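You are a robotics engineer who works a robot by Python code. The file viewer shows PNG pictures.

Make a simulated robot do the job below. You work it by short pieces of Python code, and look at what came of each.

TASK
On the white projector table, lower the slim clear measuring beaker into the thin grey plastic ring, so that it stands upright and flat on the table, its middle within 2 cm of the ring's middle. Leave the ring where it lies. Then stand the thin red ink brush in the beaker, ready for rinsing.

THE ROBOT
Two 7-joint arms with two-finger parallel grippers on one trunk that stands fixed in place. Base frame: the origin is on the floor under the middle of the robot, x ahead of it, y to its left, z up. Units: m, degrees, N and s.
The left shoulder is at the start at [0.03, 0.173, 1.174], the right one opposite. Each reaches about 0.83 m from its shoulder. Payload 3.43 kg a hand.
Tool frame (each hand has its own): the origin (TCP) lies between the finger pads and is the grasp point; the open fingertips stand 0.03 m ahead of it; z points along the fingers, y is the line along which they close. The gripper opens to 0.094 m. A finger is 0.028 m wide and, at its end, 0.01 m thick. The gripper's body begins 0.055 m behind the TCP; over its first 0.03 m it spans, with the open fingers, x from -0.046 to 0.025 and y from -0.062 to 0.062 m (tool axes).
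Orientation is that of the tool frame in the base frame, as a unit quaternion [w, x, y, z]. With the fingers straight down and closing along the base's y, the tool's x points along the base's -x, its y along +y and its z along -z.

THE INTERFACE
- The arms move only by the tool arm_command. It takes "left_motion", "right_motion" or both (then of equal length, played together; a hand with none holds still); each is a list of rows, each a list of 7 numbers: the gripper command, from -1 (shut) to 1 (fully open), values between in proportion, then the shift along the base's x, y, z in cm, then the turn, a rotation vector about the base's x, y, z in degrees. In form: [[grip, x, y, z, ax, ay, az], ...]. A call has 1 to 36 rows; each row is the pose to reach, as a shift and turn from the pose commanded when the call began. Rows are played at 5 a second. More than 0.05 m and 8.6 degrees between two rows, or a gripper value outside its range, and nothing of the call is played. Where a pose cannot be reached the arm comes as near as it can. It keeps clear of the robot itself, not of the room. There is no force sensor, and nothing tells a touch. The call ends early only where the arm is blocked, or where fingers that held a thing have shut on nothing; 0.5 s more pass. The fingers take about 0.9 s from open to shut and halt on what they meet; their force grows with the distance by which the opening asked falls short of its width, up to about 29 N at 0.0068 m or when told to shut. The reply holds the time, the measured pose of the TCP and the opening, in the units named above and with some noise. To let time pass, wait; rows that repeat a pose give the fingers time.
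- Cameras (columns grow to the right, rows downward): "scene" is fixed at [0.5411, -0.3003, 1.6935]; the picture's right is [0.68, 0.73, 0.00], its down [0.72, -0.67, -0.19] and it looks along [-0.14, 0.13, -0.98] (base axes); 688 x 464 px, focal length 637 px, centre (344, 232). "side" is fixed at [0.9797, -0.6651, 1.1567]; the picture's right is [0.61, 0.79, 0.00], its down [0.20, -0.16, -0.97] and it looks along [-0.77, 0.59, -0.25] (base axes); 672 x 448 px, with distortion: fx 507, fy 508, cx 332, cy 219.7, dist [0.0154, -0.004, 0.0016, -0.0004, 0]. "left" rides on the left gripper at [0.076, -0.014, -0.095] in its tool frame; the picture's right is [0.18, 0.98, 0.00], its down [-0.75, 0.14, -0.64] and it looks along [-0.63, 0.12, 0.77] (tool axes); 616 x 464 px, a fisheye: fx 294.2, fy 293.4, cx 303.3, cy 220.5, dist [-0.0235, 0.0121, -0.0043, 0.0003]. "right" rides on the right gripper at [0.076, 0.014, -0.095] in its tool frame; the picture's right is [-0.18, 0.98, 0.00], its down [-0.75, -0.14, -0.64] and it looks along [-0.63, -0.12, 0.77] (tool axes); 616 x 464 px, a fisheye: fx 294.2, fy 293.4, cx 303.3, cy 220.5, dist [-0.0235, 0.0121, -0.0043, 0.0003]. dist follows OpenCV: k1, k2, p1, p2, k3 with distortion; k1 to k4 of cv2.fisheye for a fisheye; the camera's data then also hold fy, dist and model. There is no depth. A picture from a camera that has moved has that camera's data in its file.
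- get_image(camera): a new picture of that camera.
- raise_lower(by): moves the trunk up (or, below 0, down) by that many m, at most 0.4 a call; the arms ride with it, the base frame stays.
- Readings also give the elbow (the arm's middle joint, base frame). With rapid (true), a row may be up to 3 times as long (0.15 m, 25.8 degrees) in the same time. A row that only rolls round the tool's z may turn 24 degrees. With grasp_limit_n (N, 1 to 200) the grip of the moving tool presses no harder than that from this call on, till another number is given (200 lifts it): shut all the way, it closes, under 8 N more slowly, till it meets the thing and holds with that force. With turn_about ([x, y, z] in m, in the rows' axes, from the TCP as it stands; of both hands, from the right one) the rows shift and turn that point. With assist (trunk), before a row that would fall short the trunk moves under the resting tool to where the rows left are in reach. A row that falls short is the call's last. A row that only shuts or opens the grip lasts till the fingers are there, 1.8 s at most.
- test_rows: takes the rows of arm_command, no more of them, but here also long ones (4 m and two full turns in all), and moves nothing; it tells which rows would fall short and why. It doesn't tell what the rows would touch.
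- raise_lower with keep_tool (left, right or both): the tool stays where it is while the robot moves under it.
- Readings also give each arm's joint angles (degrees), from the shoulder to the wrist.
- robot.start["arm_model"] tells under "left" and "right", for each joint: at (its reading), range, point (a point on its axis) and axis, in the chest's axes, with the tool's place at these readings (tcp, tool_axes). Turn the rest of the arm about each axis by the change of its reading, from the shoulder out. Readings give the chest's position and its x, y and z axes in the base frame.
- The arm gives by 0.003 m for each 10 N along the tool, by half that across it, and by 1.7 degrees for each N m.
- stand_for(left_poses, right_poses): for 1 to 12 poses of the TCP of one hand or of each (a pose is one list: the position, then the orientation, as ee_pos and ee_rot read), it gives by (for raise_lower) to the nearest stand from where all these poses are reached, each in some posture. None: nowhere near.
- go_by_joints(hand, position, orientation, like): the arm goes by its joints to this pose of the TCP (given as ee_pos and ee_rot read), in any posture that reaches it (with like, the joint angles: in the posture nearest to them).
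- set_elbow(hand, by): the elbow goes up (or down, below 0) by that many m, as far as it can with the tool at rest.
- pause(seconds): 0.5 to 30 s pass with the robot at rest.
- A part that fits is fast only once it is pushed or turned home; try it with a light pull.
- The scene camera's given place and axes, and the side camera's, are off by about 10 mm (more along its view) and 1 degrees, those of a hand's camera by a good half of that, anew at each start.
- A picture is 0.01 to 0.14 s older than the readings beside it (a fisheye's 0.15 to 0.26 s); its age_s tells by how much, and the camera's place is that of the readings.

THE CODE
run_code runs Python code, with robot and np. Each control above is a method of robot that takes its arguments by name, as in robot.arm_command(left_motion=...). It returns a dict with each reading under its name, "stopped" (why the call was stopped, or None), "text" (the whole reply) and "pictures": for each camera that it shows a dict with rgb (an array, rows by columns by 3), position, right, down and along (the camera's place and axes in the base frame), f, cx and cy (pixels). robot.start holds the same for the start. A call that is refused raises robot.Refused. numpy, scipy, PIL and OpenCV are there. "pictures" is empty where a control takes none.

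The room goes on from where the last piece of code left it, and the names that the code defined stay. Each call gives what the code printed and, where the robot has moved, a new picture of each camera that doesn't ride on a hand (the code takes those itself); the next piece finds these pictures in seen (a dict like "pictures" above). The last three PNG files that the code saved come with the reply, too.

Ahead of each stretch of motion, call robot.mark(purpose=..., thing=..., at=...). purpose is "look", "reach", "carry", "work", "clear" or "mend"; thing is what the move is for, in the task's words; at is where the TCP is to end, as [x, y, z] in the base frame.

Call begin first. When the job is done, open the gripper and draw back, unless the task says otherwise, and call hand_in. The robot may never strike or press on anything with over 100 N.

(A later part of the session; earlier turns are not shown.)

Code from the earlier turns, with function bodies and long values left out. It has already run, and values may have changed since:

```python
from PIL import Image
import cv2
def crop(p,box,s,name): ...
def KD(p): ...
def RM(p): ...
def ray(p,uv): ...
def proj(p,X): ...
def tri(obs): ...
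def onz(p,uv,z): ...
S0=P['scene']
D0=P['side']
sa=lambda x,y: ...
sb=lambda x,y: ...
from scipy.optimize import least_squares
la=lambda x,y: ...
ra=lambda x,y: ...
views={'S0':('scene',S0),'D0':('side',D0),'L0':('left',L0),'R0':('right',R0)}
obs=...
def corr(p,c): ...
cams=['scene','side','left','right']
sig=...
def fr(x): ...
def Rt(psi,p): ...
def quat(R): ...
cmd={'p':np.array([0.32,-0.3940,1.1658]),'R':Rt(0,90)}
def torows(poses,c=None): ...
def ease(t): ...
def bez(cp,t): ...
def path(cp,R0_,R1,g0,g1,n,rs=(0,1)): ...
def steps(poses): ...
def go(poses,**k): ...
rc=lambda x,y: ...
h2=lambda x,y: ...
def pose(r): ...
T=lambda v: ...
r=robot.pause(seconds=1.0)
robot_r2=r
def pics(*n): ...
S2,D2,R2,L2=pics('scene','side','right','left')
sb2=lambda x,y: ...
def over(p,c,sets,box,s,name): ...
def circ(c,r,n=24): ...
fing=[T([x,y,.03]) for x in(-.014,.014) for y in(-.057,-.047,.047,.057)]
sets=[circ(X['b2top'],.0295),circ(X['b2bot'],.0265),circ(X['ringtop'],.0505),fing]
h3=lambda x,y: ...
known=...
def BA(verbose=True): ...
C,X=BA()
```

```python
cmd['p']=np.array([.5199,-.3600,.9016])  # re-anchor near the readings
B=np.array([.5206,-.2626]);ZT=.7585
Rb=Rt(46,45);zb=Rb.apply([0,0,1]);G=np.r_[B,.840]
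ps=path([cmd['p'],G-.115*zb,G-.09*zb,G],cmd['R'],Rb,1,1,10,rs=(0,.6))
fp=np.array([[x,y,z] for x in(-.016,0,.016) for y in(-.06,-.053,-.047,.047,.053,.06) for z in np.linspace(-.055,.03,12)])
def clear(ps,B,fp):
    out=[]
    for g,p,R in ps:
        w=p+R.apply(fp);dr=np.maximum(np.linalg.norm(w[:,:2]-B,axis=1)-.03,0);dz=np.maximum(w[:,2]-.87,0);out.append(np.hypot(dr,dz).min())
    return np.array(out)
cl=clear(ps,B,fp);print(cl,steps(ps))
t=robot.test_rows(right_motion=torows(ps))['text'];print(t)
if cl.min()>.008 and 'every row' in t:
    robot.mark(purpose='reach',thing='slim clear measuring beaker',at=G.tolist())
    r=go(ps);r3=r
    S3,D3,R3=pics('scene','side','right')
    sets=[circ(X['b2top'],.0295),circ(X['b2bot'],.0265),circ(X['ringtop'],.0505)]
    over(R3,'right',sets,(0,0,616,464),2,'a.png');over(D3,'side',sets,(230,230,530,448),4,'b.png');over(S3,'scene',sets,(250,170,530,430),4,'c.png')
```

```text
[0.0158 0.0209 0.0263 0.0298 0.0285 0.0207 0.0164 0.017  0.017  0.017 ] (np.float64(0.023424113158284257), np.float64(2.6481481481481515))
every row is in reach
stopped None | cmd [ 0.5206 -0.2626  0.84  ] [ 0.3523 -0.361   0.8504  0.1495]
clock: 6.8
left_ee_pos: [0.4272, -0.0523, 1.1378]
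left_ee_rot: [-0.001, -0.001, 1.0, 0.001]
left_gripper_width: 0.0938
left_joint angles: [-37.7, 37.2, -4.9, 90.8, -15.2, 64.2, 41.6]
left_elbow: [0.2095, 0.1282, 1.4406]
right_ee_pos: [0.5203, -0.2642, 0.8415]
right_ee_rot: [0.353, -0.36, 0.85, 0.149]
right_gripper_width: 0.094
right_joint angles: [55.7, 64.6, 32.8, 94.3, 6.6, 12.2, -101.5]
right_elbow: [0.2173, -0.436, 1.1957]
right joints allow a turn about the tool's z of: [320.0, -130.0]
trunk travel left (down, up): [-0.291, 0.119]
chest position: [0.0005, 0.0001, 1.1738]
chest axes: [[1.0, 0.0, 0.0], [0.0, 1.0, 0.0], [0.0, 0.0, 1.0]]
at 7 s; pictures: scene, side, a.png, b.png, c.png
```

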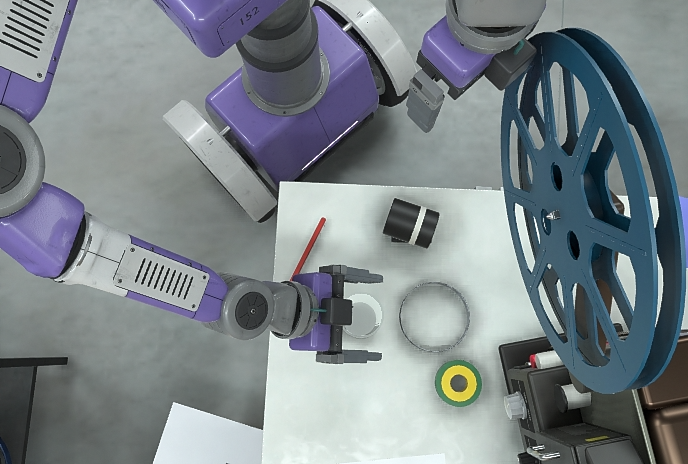

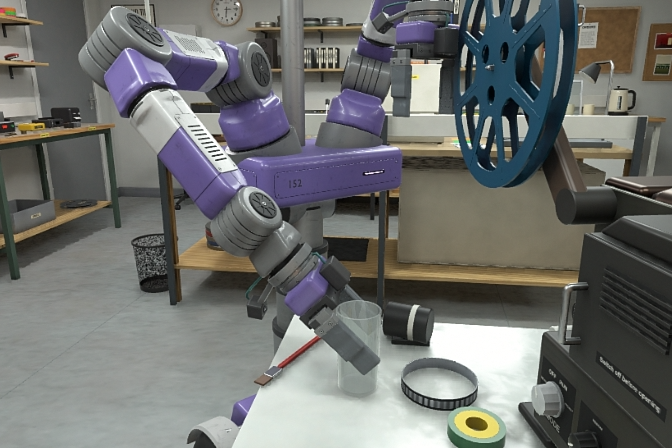

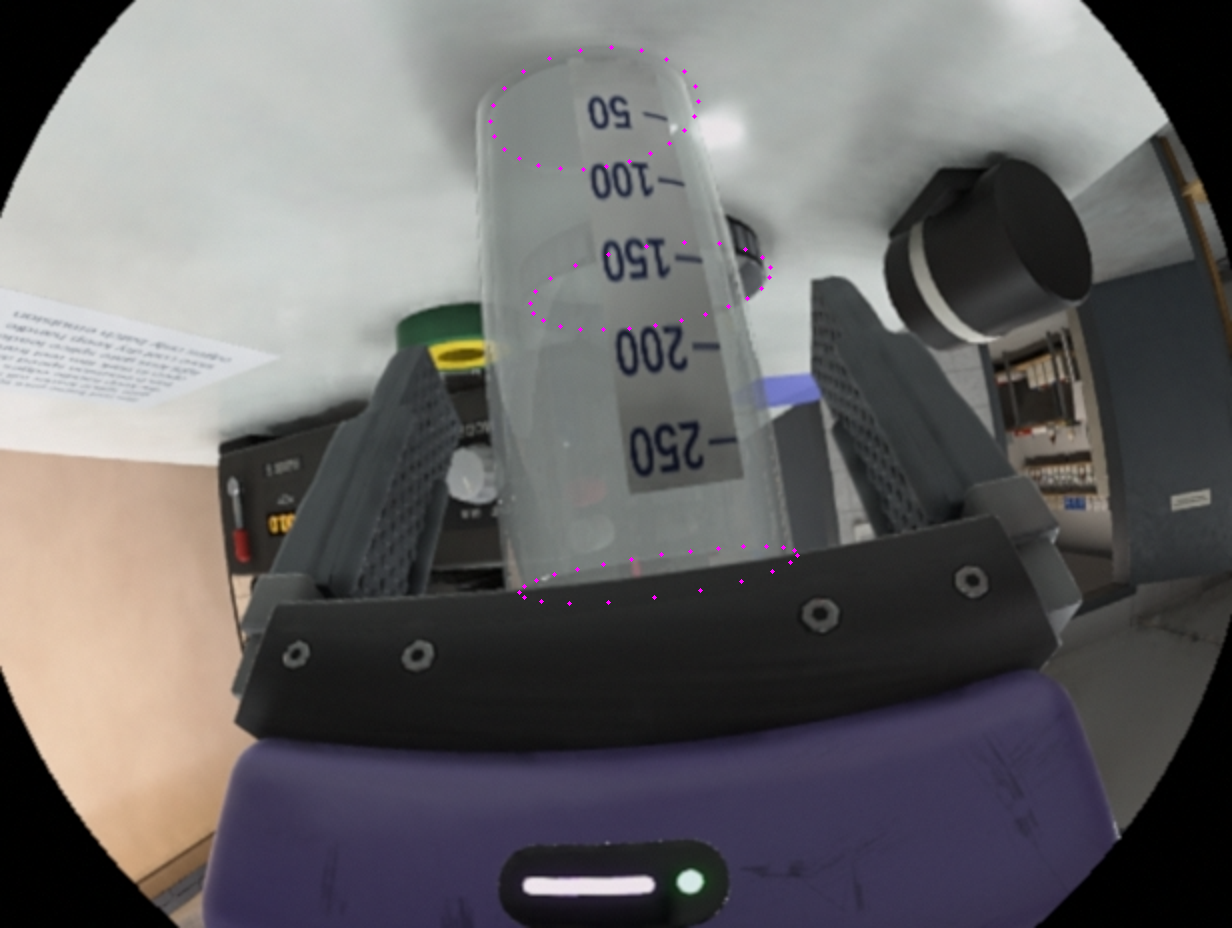

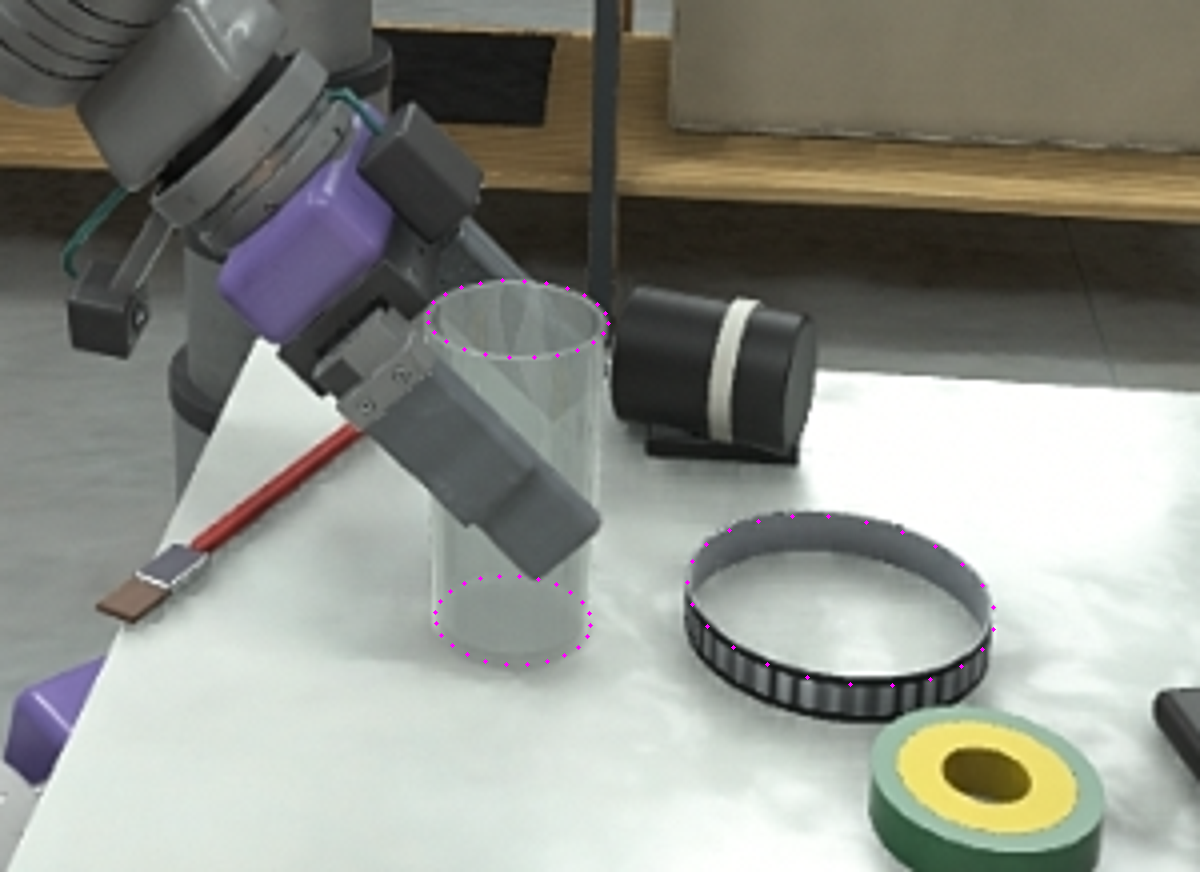

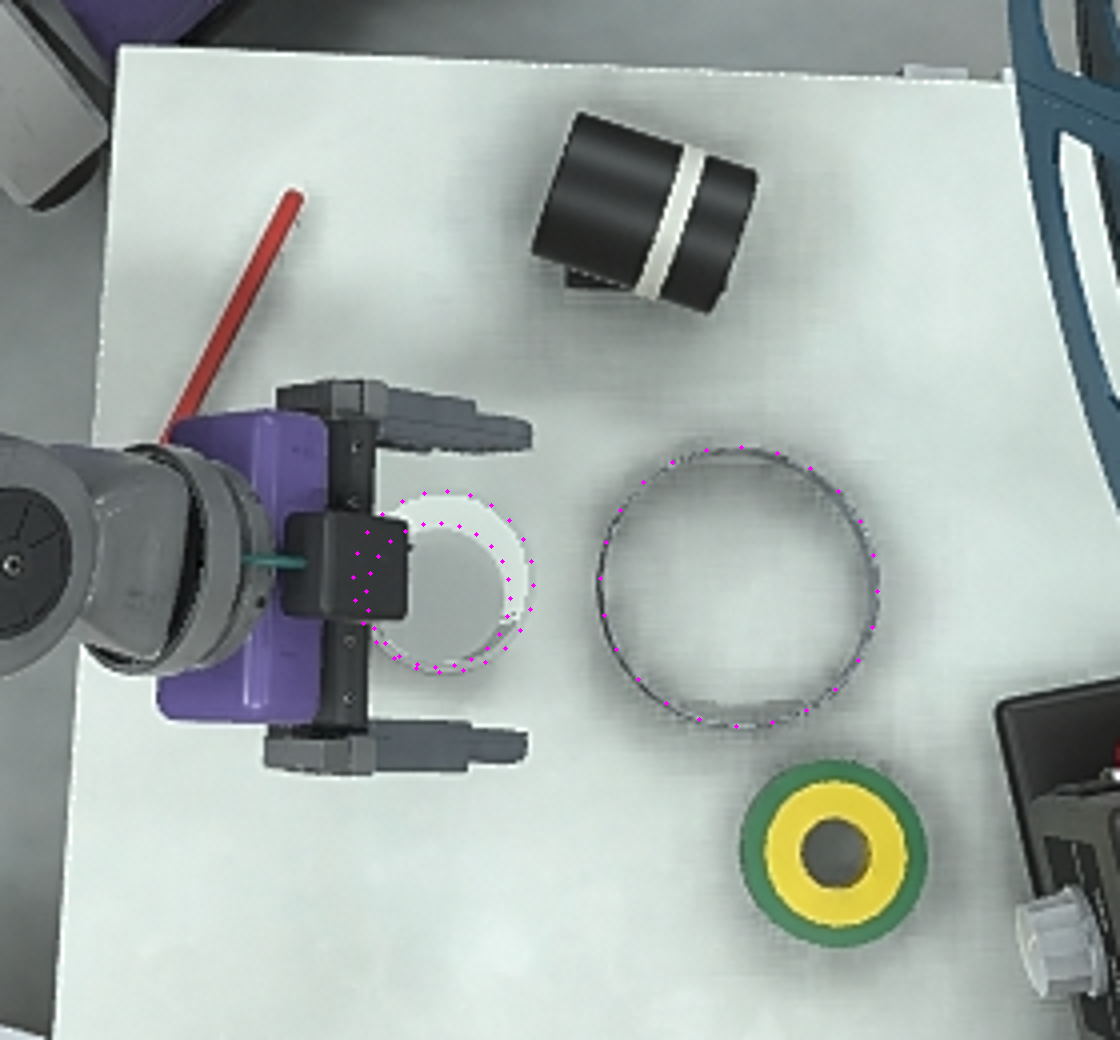

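```python
cmd['p']=G+np.array([0,-.0015,.001])
r=go([(-1,cmd['p'].copy(),Rb)],grasp_limit_n=15);r4=r
zg=cmd['p'][2]
RC=np.array([.5918,-.1793])
if .048<r['right_gripper_width']<.064:
    a=cmd['p'].copy();e=np.r_[RC,zg+.028]
    ps=path([a,a+[0,0,.06],e+[0,0,.03],e],Rb,Rb,-1,-1,10)
    print(steps(ps),[(round(np.linalg.norm(p[:2]-RC),3),round(p[2]-zg,3)) for _,p,_ in ps])
    robot.mark(purpose='carry',thing='slim clear measuring beaker',at=[*RC,zg])
    r=go(ps);r5=r
    S4,D4,R4=pics('scene','side','right')
    sets=[circ(np.r_[RC,.8695+.028],.0295),circ(np.r_[RC,ZT+.028],.0265),circ(X['ringtop'],.0505)]
    over(R4,'right',sets,(0,0,616,464),2,'a.png');over(D4,'side',sets,(280,230,580,448),4,'b.png');over(S4,'scene',sets,(250,170,530,430),4,'c.png')
```

```text
stopped None | cmd [ 0.5206 -0.2641  0.841 ] [ 0.3523 -0.361   0.8504  0.1495]
clock: 8.5
left_ee_pos: [0.4271, -0.0524, 1.1377]
left_ee_rot: [-0.001, -0.001, 1.0, 0.001]
left_gripper_width: 0.0938
left_joint angles: [-37.7, 37.2, -4.9, 90.8, -15.2, 64.2, 41.6]
left_elbow: [0.2095, 0.1282, 1.4406]
right_ee_pos: [0.5202, -0.2641, 0.8413]
right_ee_rot: [0.353, -0.36, 0.85, 0.149]
right_gripper_width: 0.0629
right_joint angles: [55.8, 64.6, 32.9, 94.3, 6.6, 12.1, -101.6]
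right_elbow: [0.2188, -0.4368, 1.1975]
right joints allow a turn about the tool's z of: [320.0, -130.0]
trunk travel left (down, up): [-0.291, 0.119]
chest position: [0.0005, 0.0001, 1.1738]
chest axes: [[1.0, 0.0, 0.0], [0.0, 1.0, 0.0], [0.0, 0.0, 1.0]]
(np.float64(0.02459487389327238), np.float64(0.0)) [(np.float64(0.11), np.float64(0.005)), (np.float64(0.107), np.float64(0.017)), (np.float64(0.097), np.float64(0.031)), (np.float64(0.079), np.float64(0.042)), (np.float64(0.055), np.float64(0.048)), (np.float64(0.032), np.float64(0.048)), (np.float64(0.013), np.float64(0.043)), (np.float64(0.003), np.float64(0.036)), (np.float64(0.0), np.float64(0.03)), (np.float64(0.0), np.float64(0.028))]
stopped None | cmd [ 0.5918 -0.1793  0.869 ] [ 0.3523 -0.361   0.8504  0.1495]
clock: 10.8
left_ee_pos: [0.4272, -0.0524, 1.1377]
left_ee_rot: [-0.001, -0.001, 1.0, 0.001]
left_gripper_width: 0.0938
left_joint angles: [-37.7, 37.2, -4.9, 90.8, -15.2, 64.2, 41.6]
left_elbow: [0.2095, 0.1282, 1.4406]
right_ee_pos: [0.5915, -0.1776, 0.8695]
right_ee_rot: [0.353, -0.36, 0.85, 0.149]
right_gripper_width: 0.0628
right_joint angles: [37.3, 65.7, 27.6, 87.0, 9.7, 9.7, -90.5]
right_elbow: [0.2871, -0.3711, 1.2155]
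right joints allow a turn about the tool's z of: [310.0, -140.0]
trunk travel left (down, up): [-0.291, 0.119]
chest position: [0.0006, 0.0001, 1.1738]
chest axes: [[1.0, 0.0, -0.0001], [0.0, 1.0, 0.0], [0.0001, 0.0, 1.0]]
at 11 s; pictures: scene, side, a.png, b.png, c.png
```

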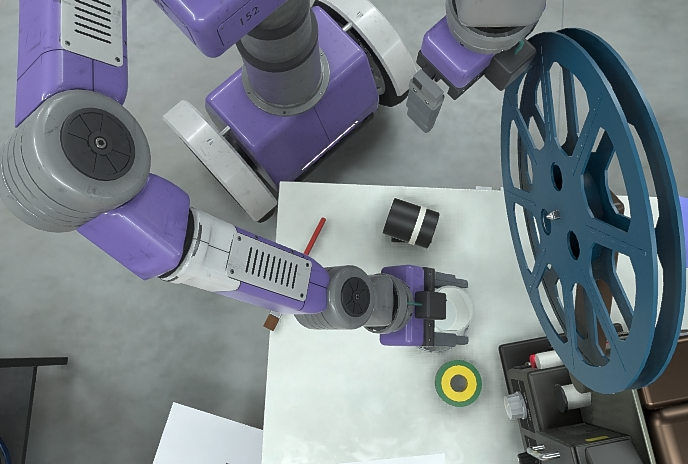

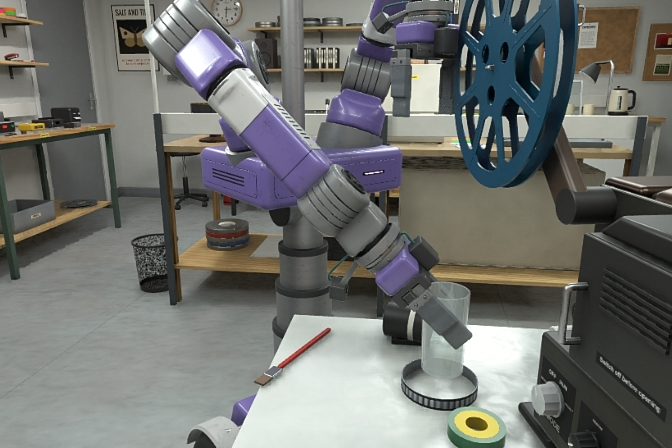

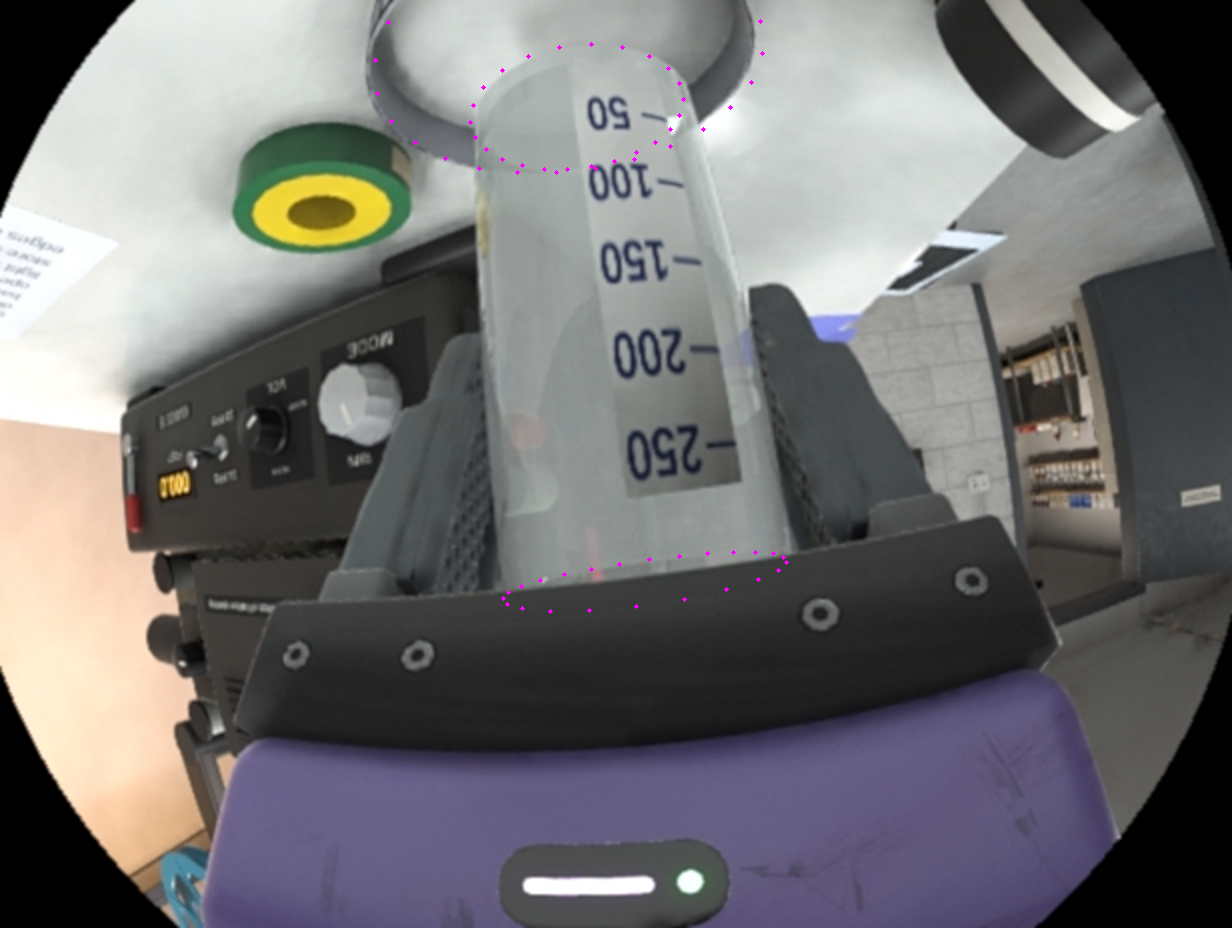

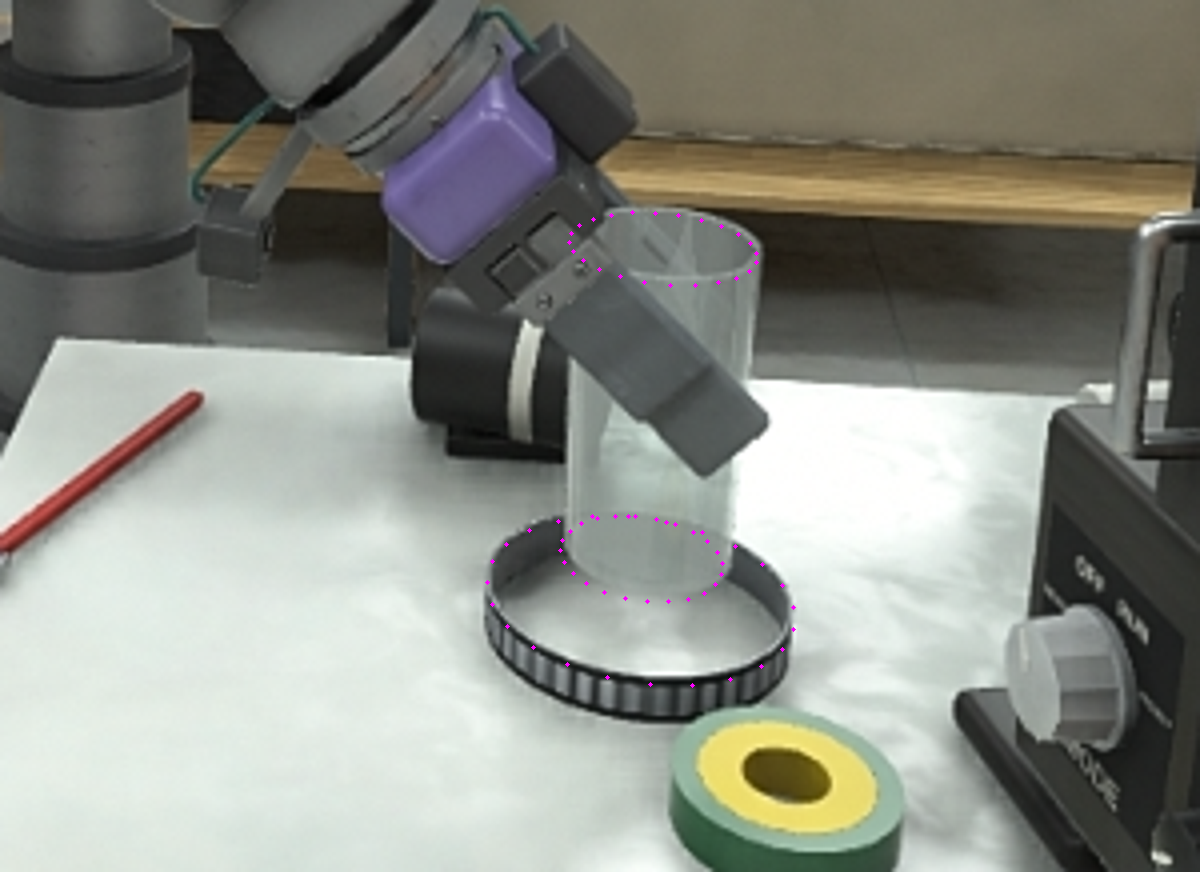

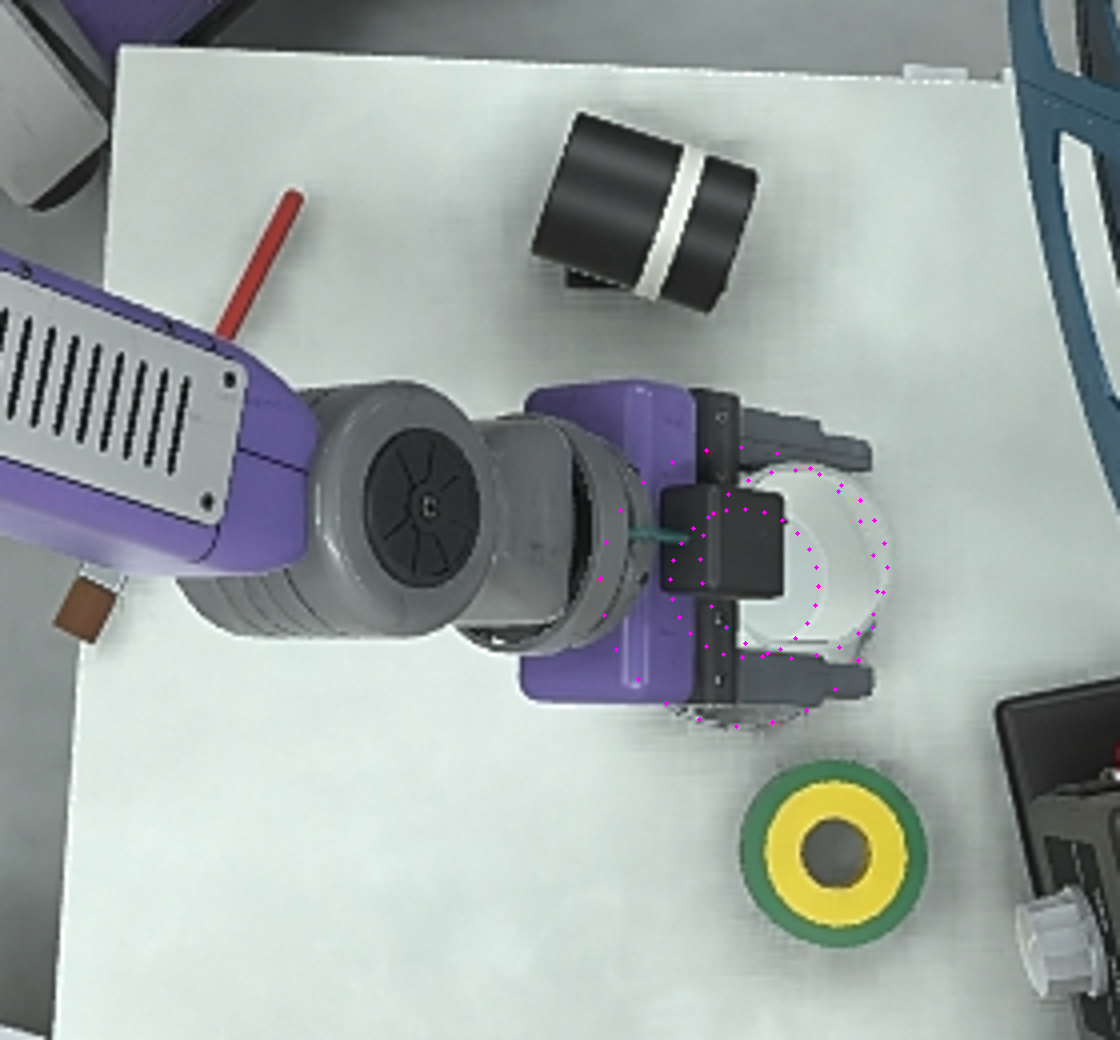

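```python
e=np.array([RC[0]-.0003,RC[1]-.002,zg-.0007])
ps=path([cmd['p'],e],Rb,Rb,-1,-1,5)
robot.mark(purpose='carry',thing='slim clear measuring beaker',at=e.tolist())
r=go(ps)
if r['stopped'] is None and abs(r['right_ee_pos'][2]-.8413)<.0015:
    robot.mark(purpose='clear',thing='slim clear measuring beaker',at=(e-.08*zb).tolist())
    r=go([(1,e,Rb)])
S5,D5,R5=pics('scene','side','right')
sets=[circ(np.r_[RC,.8695],.0305),circ(np.r_[RC,ZT],.0275),circ(X['ringtop'],.0505)]
over(R5,'right',sets,(0,0,616,464),2,'a.png');over(D5,'side',sets,(280,230,580,448),4,'b.png')
```

```text
stopped None | cmd [ 0.5915 -0.1813  0.8403] [ 0.3523 -0.361   0.8504  0.1495]
clock: 12.1
left_ee_pos: [0.4271, -0.0523, 1.1378]
left_ee_rot: [-0.001, -0.001, 1.0, 0.001]
left_gripper_width: 0.0938
left_joint angles: [-37.7, 37.2, -4.9, 90.8, -15.2, 64.2, 41.6]
left_elbow: [0.2095, 0.1282, 1.4406]
right_ee_pos: [0.5911, -0.1807, 0.841]
right_ee_rot: [0.355, -0.36, 0.85, 0.148]
right_gripper_width: 0.0628
right_joint angles: [38.7, 70.3, 28.3, 83.8, 8.2, 9.5, -92.2]
right_elbow: [0.2849, -0.3715, 1.1863]
right joints allow a turn about the tool's z of: [310.0, -140.0]
trunk travel left (down, up): [-0.291, 0.119]
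chest position: [0.0005, 0.0002, 1.1739]
chest axes: [[1.0, 0.0, 0.0], [0.0, 1.0, -0.0001], [0.0, 0.0001, 1.0]]
stopped None | cmd [ 0.5915 -0.1813  0.8403] [ 0.3523 -0.361   0.8504  0.1495]
clock: 12.8
left_ee_pos: [0.4271, -0.0524, 1.1377]
left_ee_rot: [-0.001, -0.001, 1.0, 0.001]
left_gripper_width: 0.0938
left_joint angles: [-37.7, 37.2, -4.9, 90.8, -15.2, 64.2, 41.6]
left_elbow: [0.2095, 0.1282, 1.4406]
right_ee_pos: [0.5911, -0.1809, 0.8409]
right_ee_rot: [0.353, -0.358, 0.851, 0.151]
right_gripper_width: 0.0936
right_joint angles: [38.6, 70.3, 28.2, 83.5, 8.3, 10.1, -92.0]
right_elbow: [0.2864, -0.3721, 1.1846]
right joints allow a turn about the tool's z of: [310.0, -140.0]
trunk travel left (down, up): [-0.291, 0.119]
chest position: [0.0005, 0.0001, 1.1738]
chest axes: [[1.0, 0.0, 0.0], [0.0, 1.0, 0.0], [0.0, 0.0, 1.0]]
at 13 s; pictures: scene, side, a.png, b.png
```

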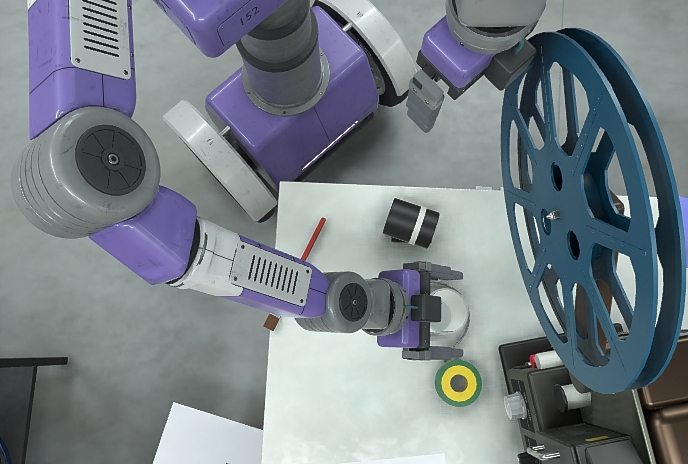

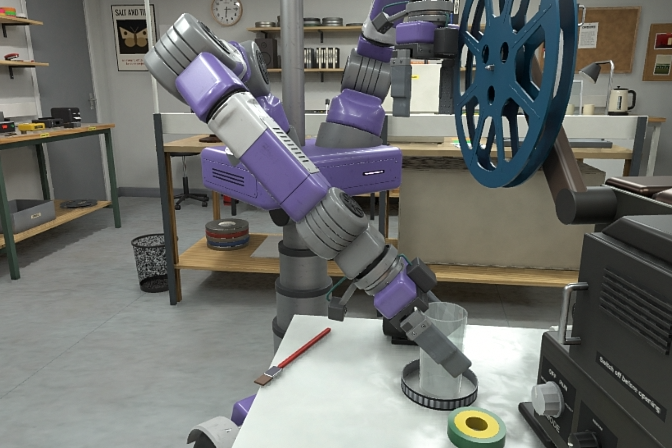

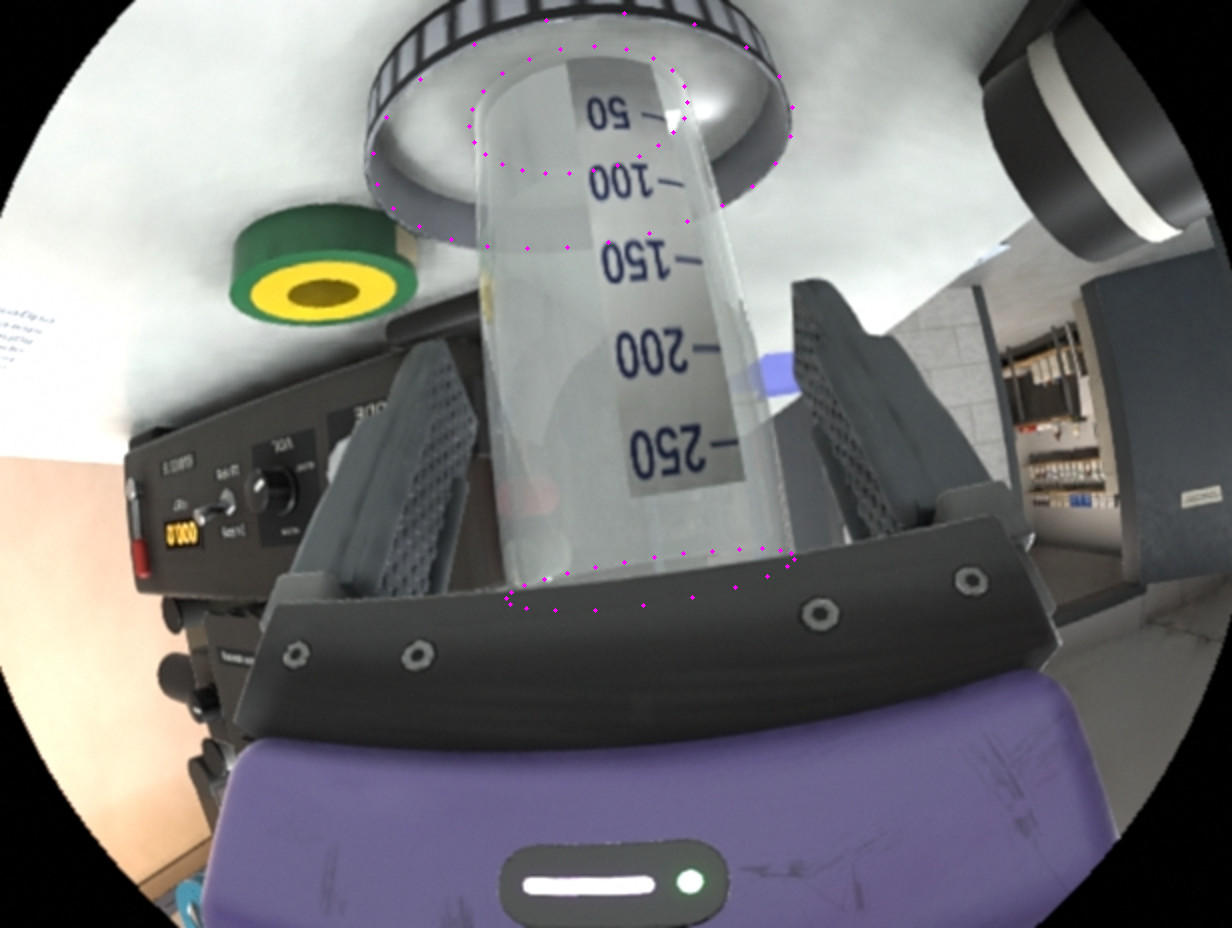

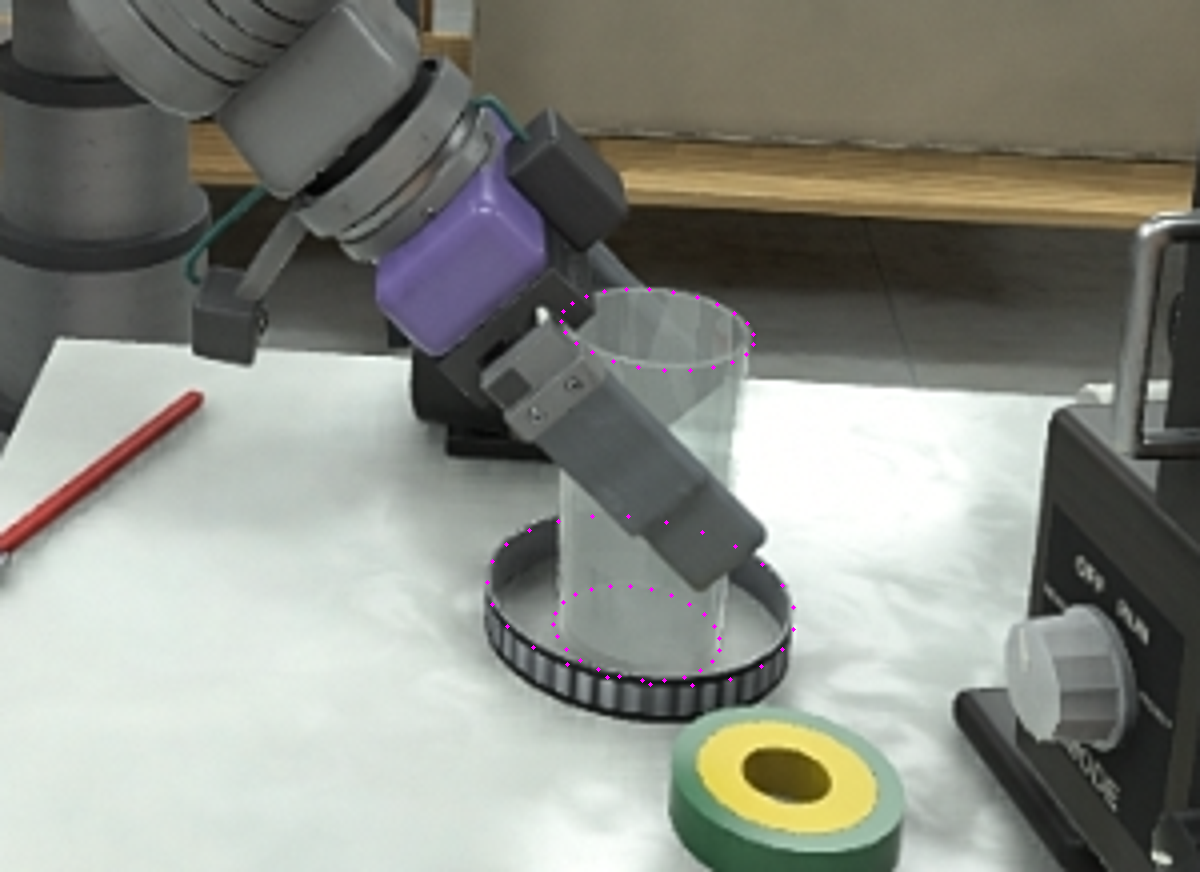

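```python
bd=(X['tip']-X['brushend']);bd[2]=0;Lb=np.linalg.norm(bd);bd/=Lb
psi_b=np.degrees(np.arctan2(-bd[1],-bd[0]));Rg=Rt(psi_b,90)
Gb=X['brushend']+.03*bd;Gb[2]=.789;preb=Gb+[0,0,.028]
print(Lb,psi_b,Gb)
ps=path([cmd['p'],cmd['p']-.15*zb,preb+[0,0,.09],preb],Rb,Rg,1,1,20,rs=(.22,.97))
ps=[(1-1.2*ease(np.clip(((i+1)/20-.45)/.4,0,1)),p,R) for i,(g,p,R) in enumerate(ps)]
cl=clear(ps,RC,fp);print(cl,steps(ps))
t=robot.test_rows(right_motion=torows(ps))['text'];print(t)
if cl.min()>.01 and 'every row' in t:
    robot.mark(purpose='reach',thing='thin red ink brush',at=Gb.tolist())
    r=go(ps);r6=r
    S6,D6,R6,L6=pics('scene','side','right','left')
    p1,Rr1=pose(r);w=r['right_gripper_width']/2
    fing=[T([x,y,.03]) for x in(-.014,.014) for y in(-w-.01,-w,w,w+.01)]
    sets=[circ(np.r_[RC,.8695],.0305),circ(X['ringtop'],.0505),fing,[X['brushend'],X['ferrule'],X['tip'],np.r_[Gb[:2],.7625]]]
    over(R6,'right',sets,(0,0,616,464),2,'a.png');over(D6,'side',sets,(230,250,400,400),7,'b.png');over(S6,'scene',sets,(250,170,530,430),4,'c.png')
```

```text
0.18467862658534995 111.42393595236574 [ 0.3844 -0.227   0.789 ]
[0.0158 0.0161 0.0169 0.0146 0.0134 0.0182 0.0276 0.0381 0.0472 0.0558
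 0.0659 0.0777 0.0905 0.102  0.1115 0.1175 0.1201 0.121  0.1212 0.1213] (np.float64(0.020611390529401336), np.float64(7.762552102629025))
every row is in reach
stopped None | cmd [ 0.3844 -0.227   0.817 ] [ 0.     -0.8262  0.5634  0.    ]
clock: 17.3
left_ee_pos: [0.4272, -0.0522, 1.1377]
left_ee_rot: [-0.001, -0.001, 1.0, 0.001]
left_gripper_width: 0.0938
left_joint angles: [-37.7, 37.1, -4.9, 90.7, -15.2, 64.3, 41.5]
left_elbow: [0.2047, 0.1273, 1.4427]
right_ee_pos: [0.384, -0.2282, 0.8161]
right_ee_rot: [-0.002, 0.826, -0.563, 0.0]
right_gripper_width: 0.0397
right_joint angles: [-1.6, 56.4, -20.8, 116.1, -23.0, 6.2, -98.3]
right_elbow: [0.3159, -0.2293, 1.314]
right joints allow a turn about the tool's z of: [240.0, -120.0]
trunk travel left (down, up): [-0.291, 0.119]
chest position: [0.0006, 0.0003, 1.1735]
chest axes: [[1.0, 0.0, -0.0001], [0.0, 1.0, -0.0002], [0.0001, 0.0002, 1.0]]
at 17 s; pictures: scene, side, a.png, b.png, c.png
```

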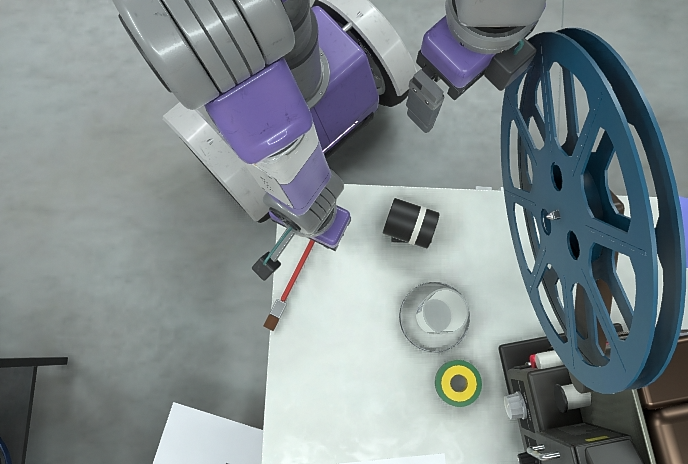

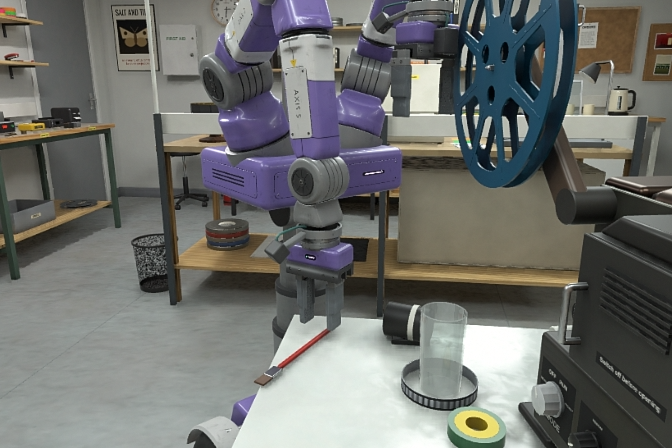

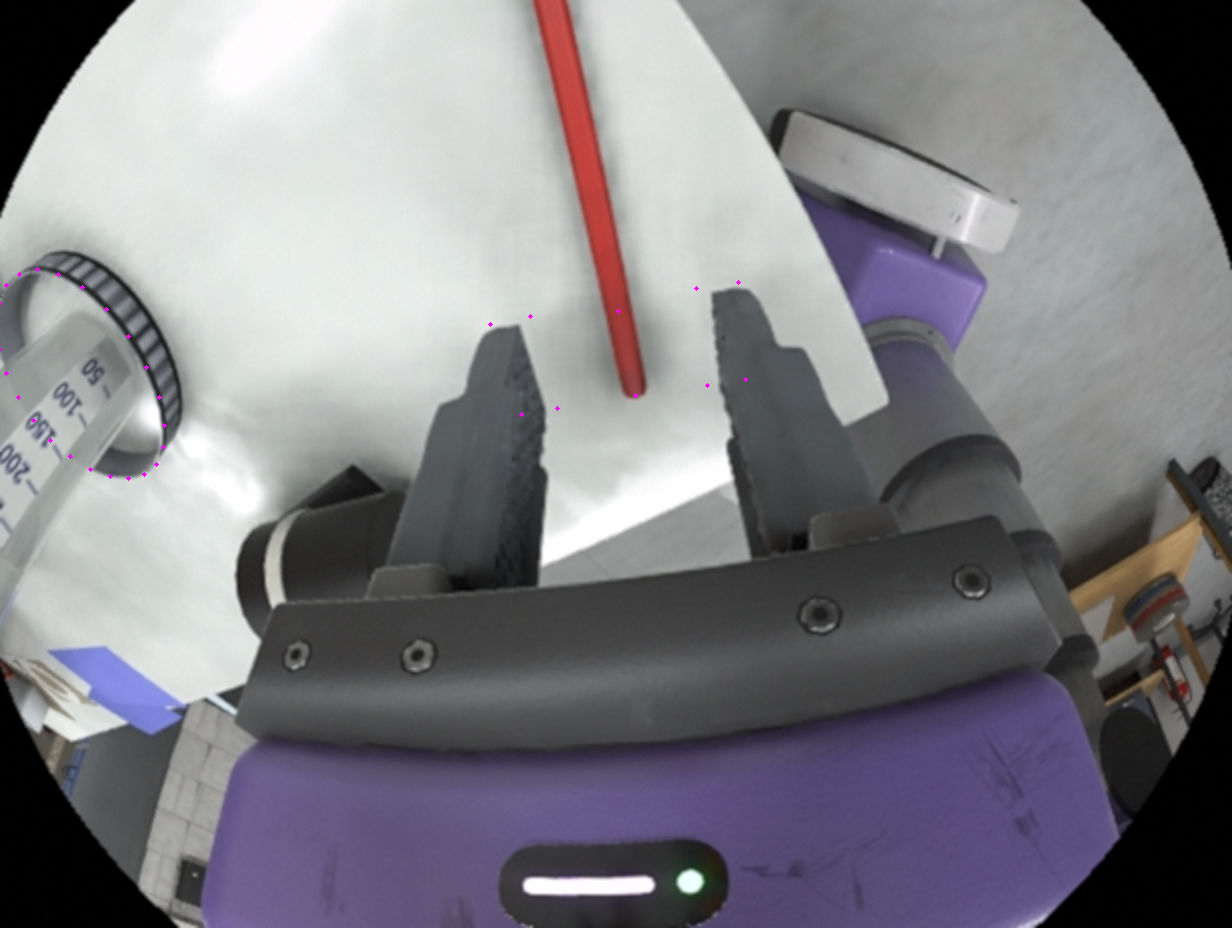

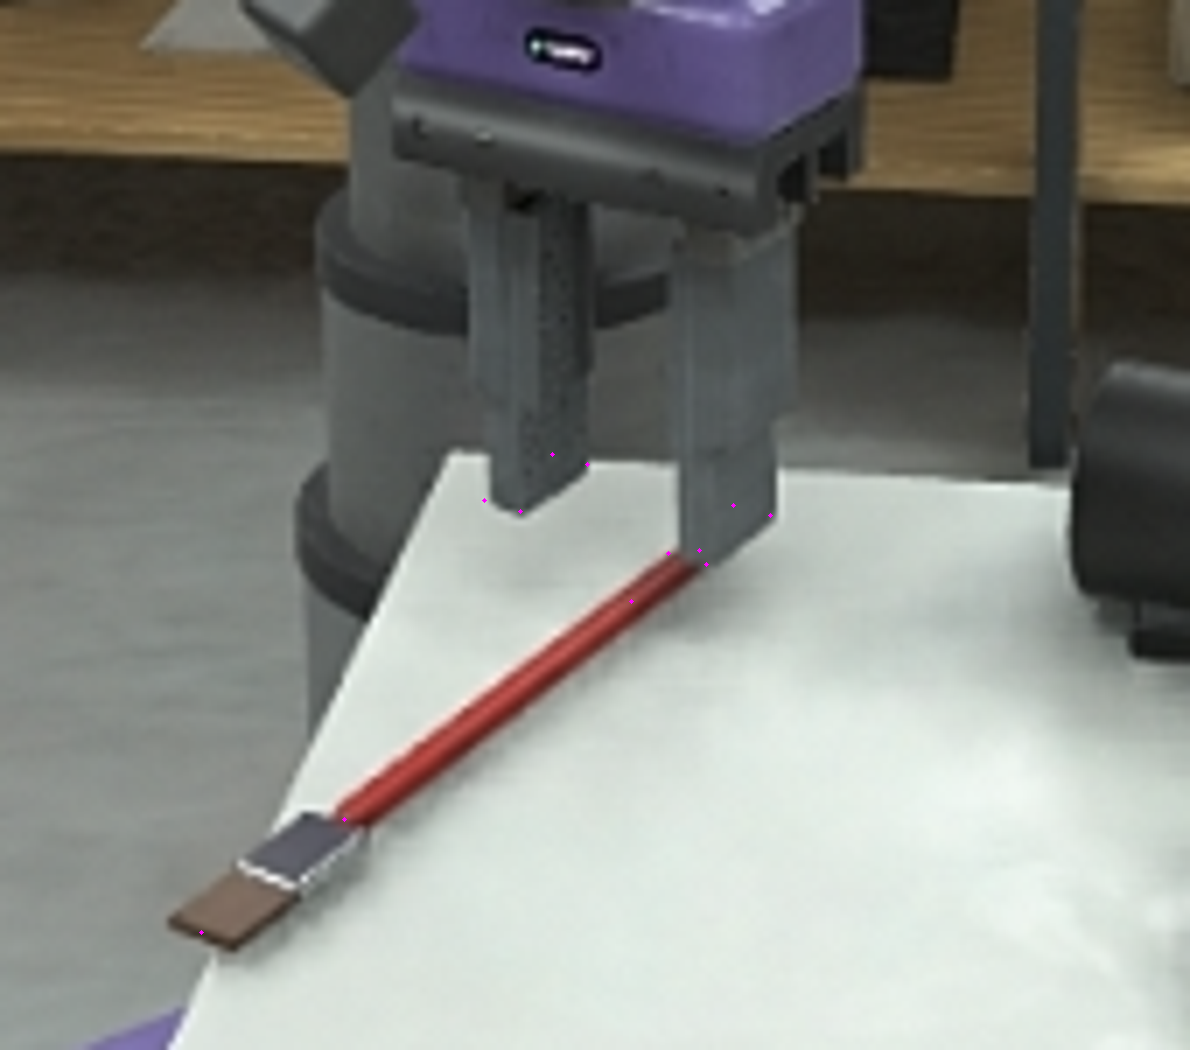

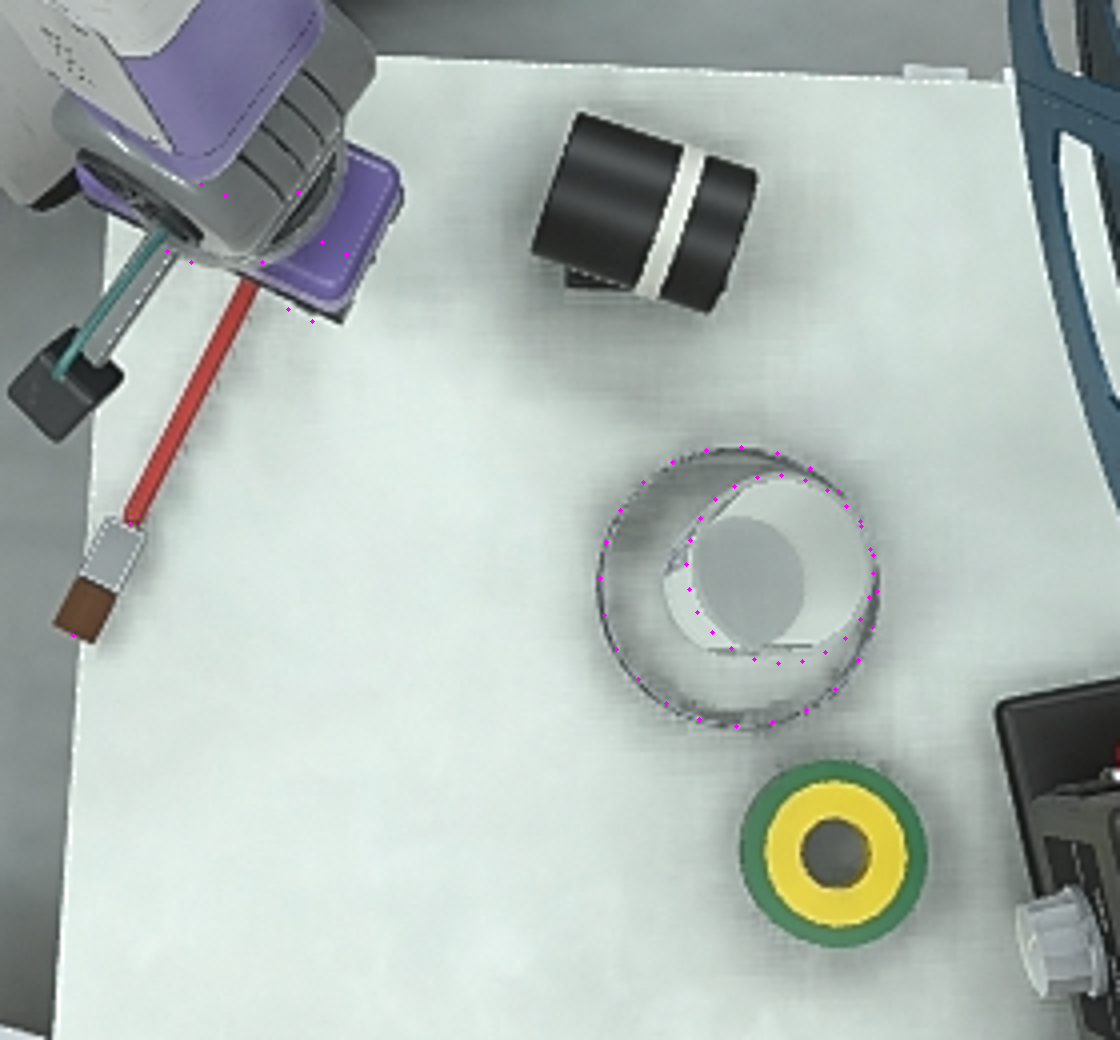

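```python
S=corr(S0,C['scene']);D=corr(D0,C['side'])
print(tri([(S,sa(297,192)),(D,sb(400,154)),(corr(R6,C['right']),h2(635,395))]))
print(tri([(S,sa(120,45)),(D,sb(258,98)),(corr(R6,C['right']),h2(889,402))]))
Gb[2]=.7900
ps=path([cmd['p'],Gb],Rg,Rg,-.2,-.45,5)
robot.mark(purpose='reach',thing='thin red ink brush',at=Gb.tolist())
r=go(ps)
if r['stopped'] is None:
    r=go([(-1,Gb.copy(),Rg)],grasp_limit_n=22);r7=r
S7,D7,R7=pics('scene','side','right')
over(R7,'right',[],(0,0,616,464),2,'a.png');over(D7,'side',[],(230,250,400,400),7,'b.png')
```

```text
(array([ 0.3733, -0.199 ,  0.7624]), [0.0002, 0.0002, 0.0001])
(array([ 0.2829, -0.21  ,  0.7564]), [0.0002, 0.0003, 0.0004])
stopped None | cmd [ 0.3844 -0.227   0.79  ] [-0.      0.8262 -0.5634 -0.    ]
clock: 18.5
left_ee_pos: [0.4271, -0.0523, 1.1378]
left_ee_rot: [-0.001, -0.001, 1.0, 0.001]
left_gripper_width: 0.0938
left_joint angles: [-37.7, 37.1, -4.9, 90.7, -15.2, 64.3, 41.5]
left_elbow: [0.2047, 0.1273, 1.4427]
right_ee_pos: [0.3835, -0.2263, 0.7902]
right_ee_rot: [0.0, 0.826, -0.563, 0.0]
right_gripper_width: 0.027
right_joint angles: [-0.6, 60.9, -20.9, 113.6, -23.2, 4.0, -97.7]
right_elbow: [0.3272, -0.2272, 1.2927]
right joints allow a turn about the tool's z of: [260.0, -120.0]
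trunk travel left (down, up): [-0.291, 0.119]
chest position: [0.0004, 0.0002, 1.1735]
chest axes: [[1.0, 0.0, 0.0001], [0.0, 1.0, -0.0001], [-0.0001, 0.0001, 1.0]]
stopped None | cmd [ 0.3844 -0.227   0.79  ] [-0.      0.8262 -0.5634 -0.    ]
clock: 19.7
left_ee_pos: [0.4269, -0.0523, 1.1378]
left_ee_rot: [0.0, -0.001, 1.0, 0.001]
left_gripper_width: 0.0938
left_joint angles: [-37.7, 37.1, -4.9, 90.7, -15.2, 64.3, 41.5]
left_elbow: [0.2095, 0.129, 1.4404]
right_ee_pos: [0.3834, -0.2262, 0.7902]
right_ee_rot: [0.0, 0.826, -0.563, 0.0]
right_gripper_width: 0.0068
right_joint angles: [-0.7, 61.0, -20.9, 113.6, -23.2, 4.0, -97.7]
right_elbow: [0.3298, -0.2276, 1.2895]
right joints allow a turn about the tool's z of: [260.0, -120.0]
trunk travel left (down, up): [-0.291, 0.119]
chest position: [0.0002, 0.0002, 1.1735]
chest axes: [[1.0, 0.0, 0.0003], [0.0, 1.0, -0.0001], [-0.0003, 0.0001, 1.0]]
at 20 s; pictures: scene, side, a.png, b.png
```

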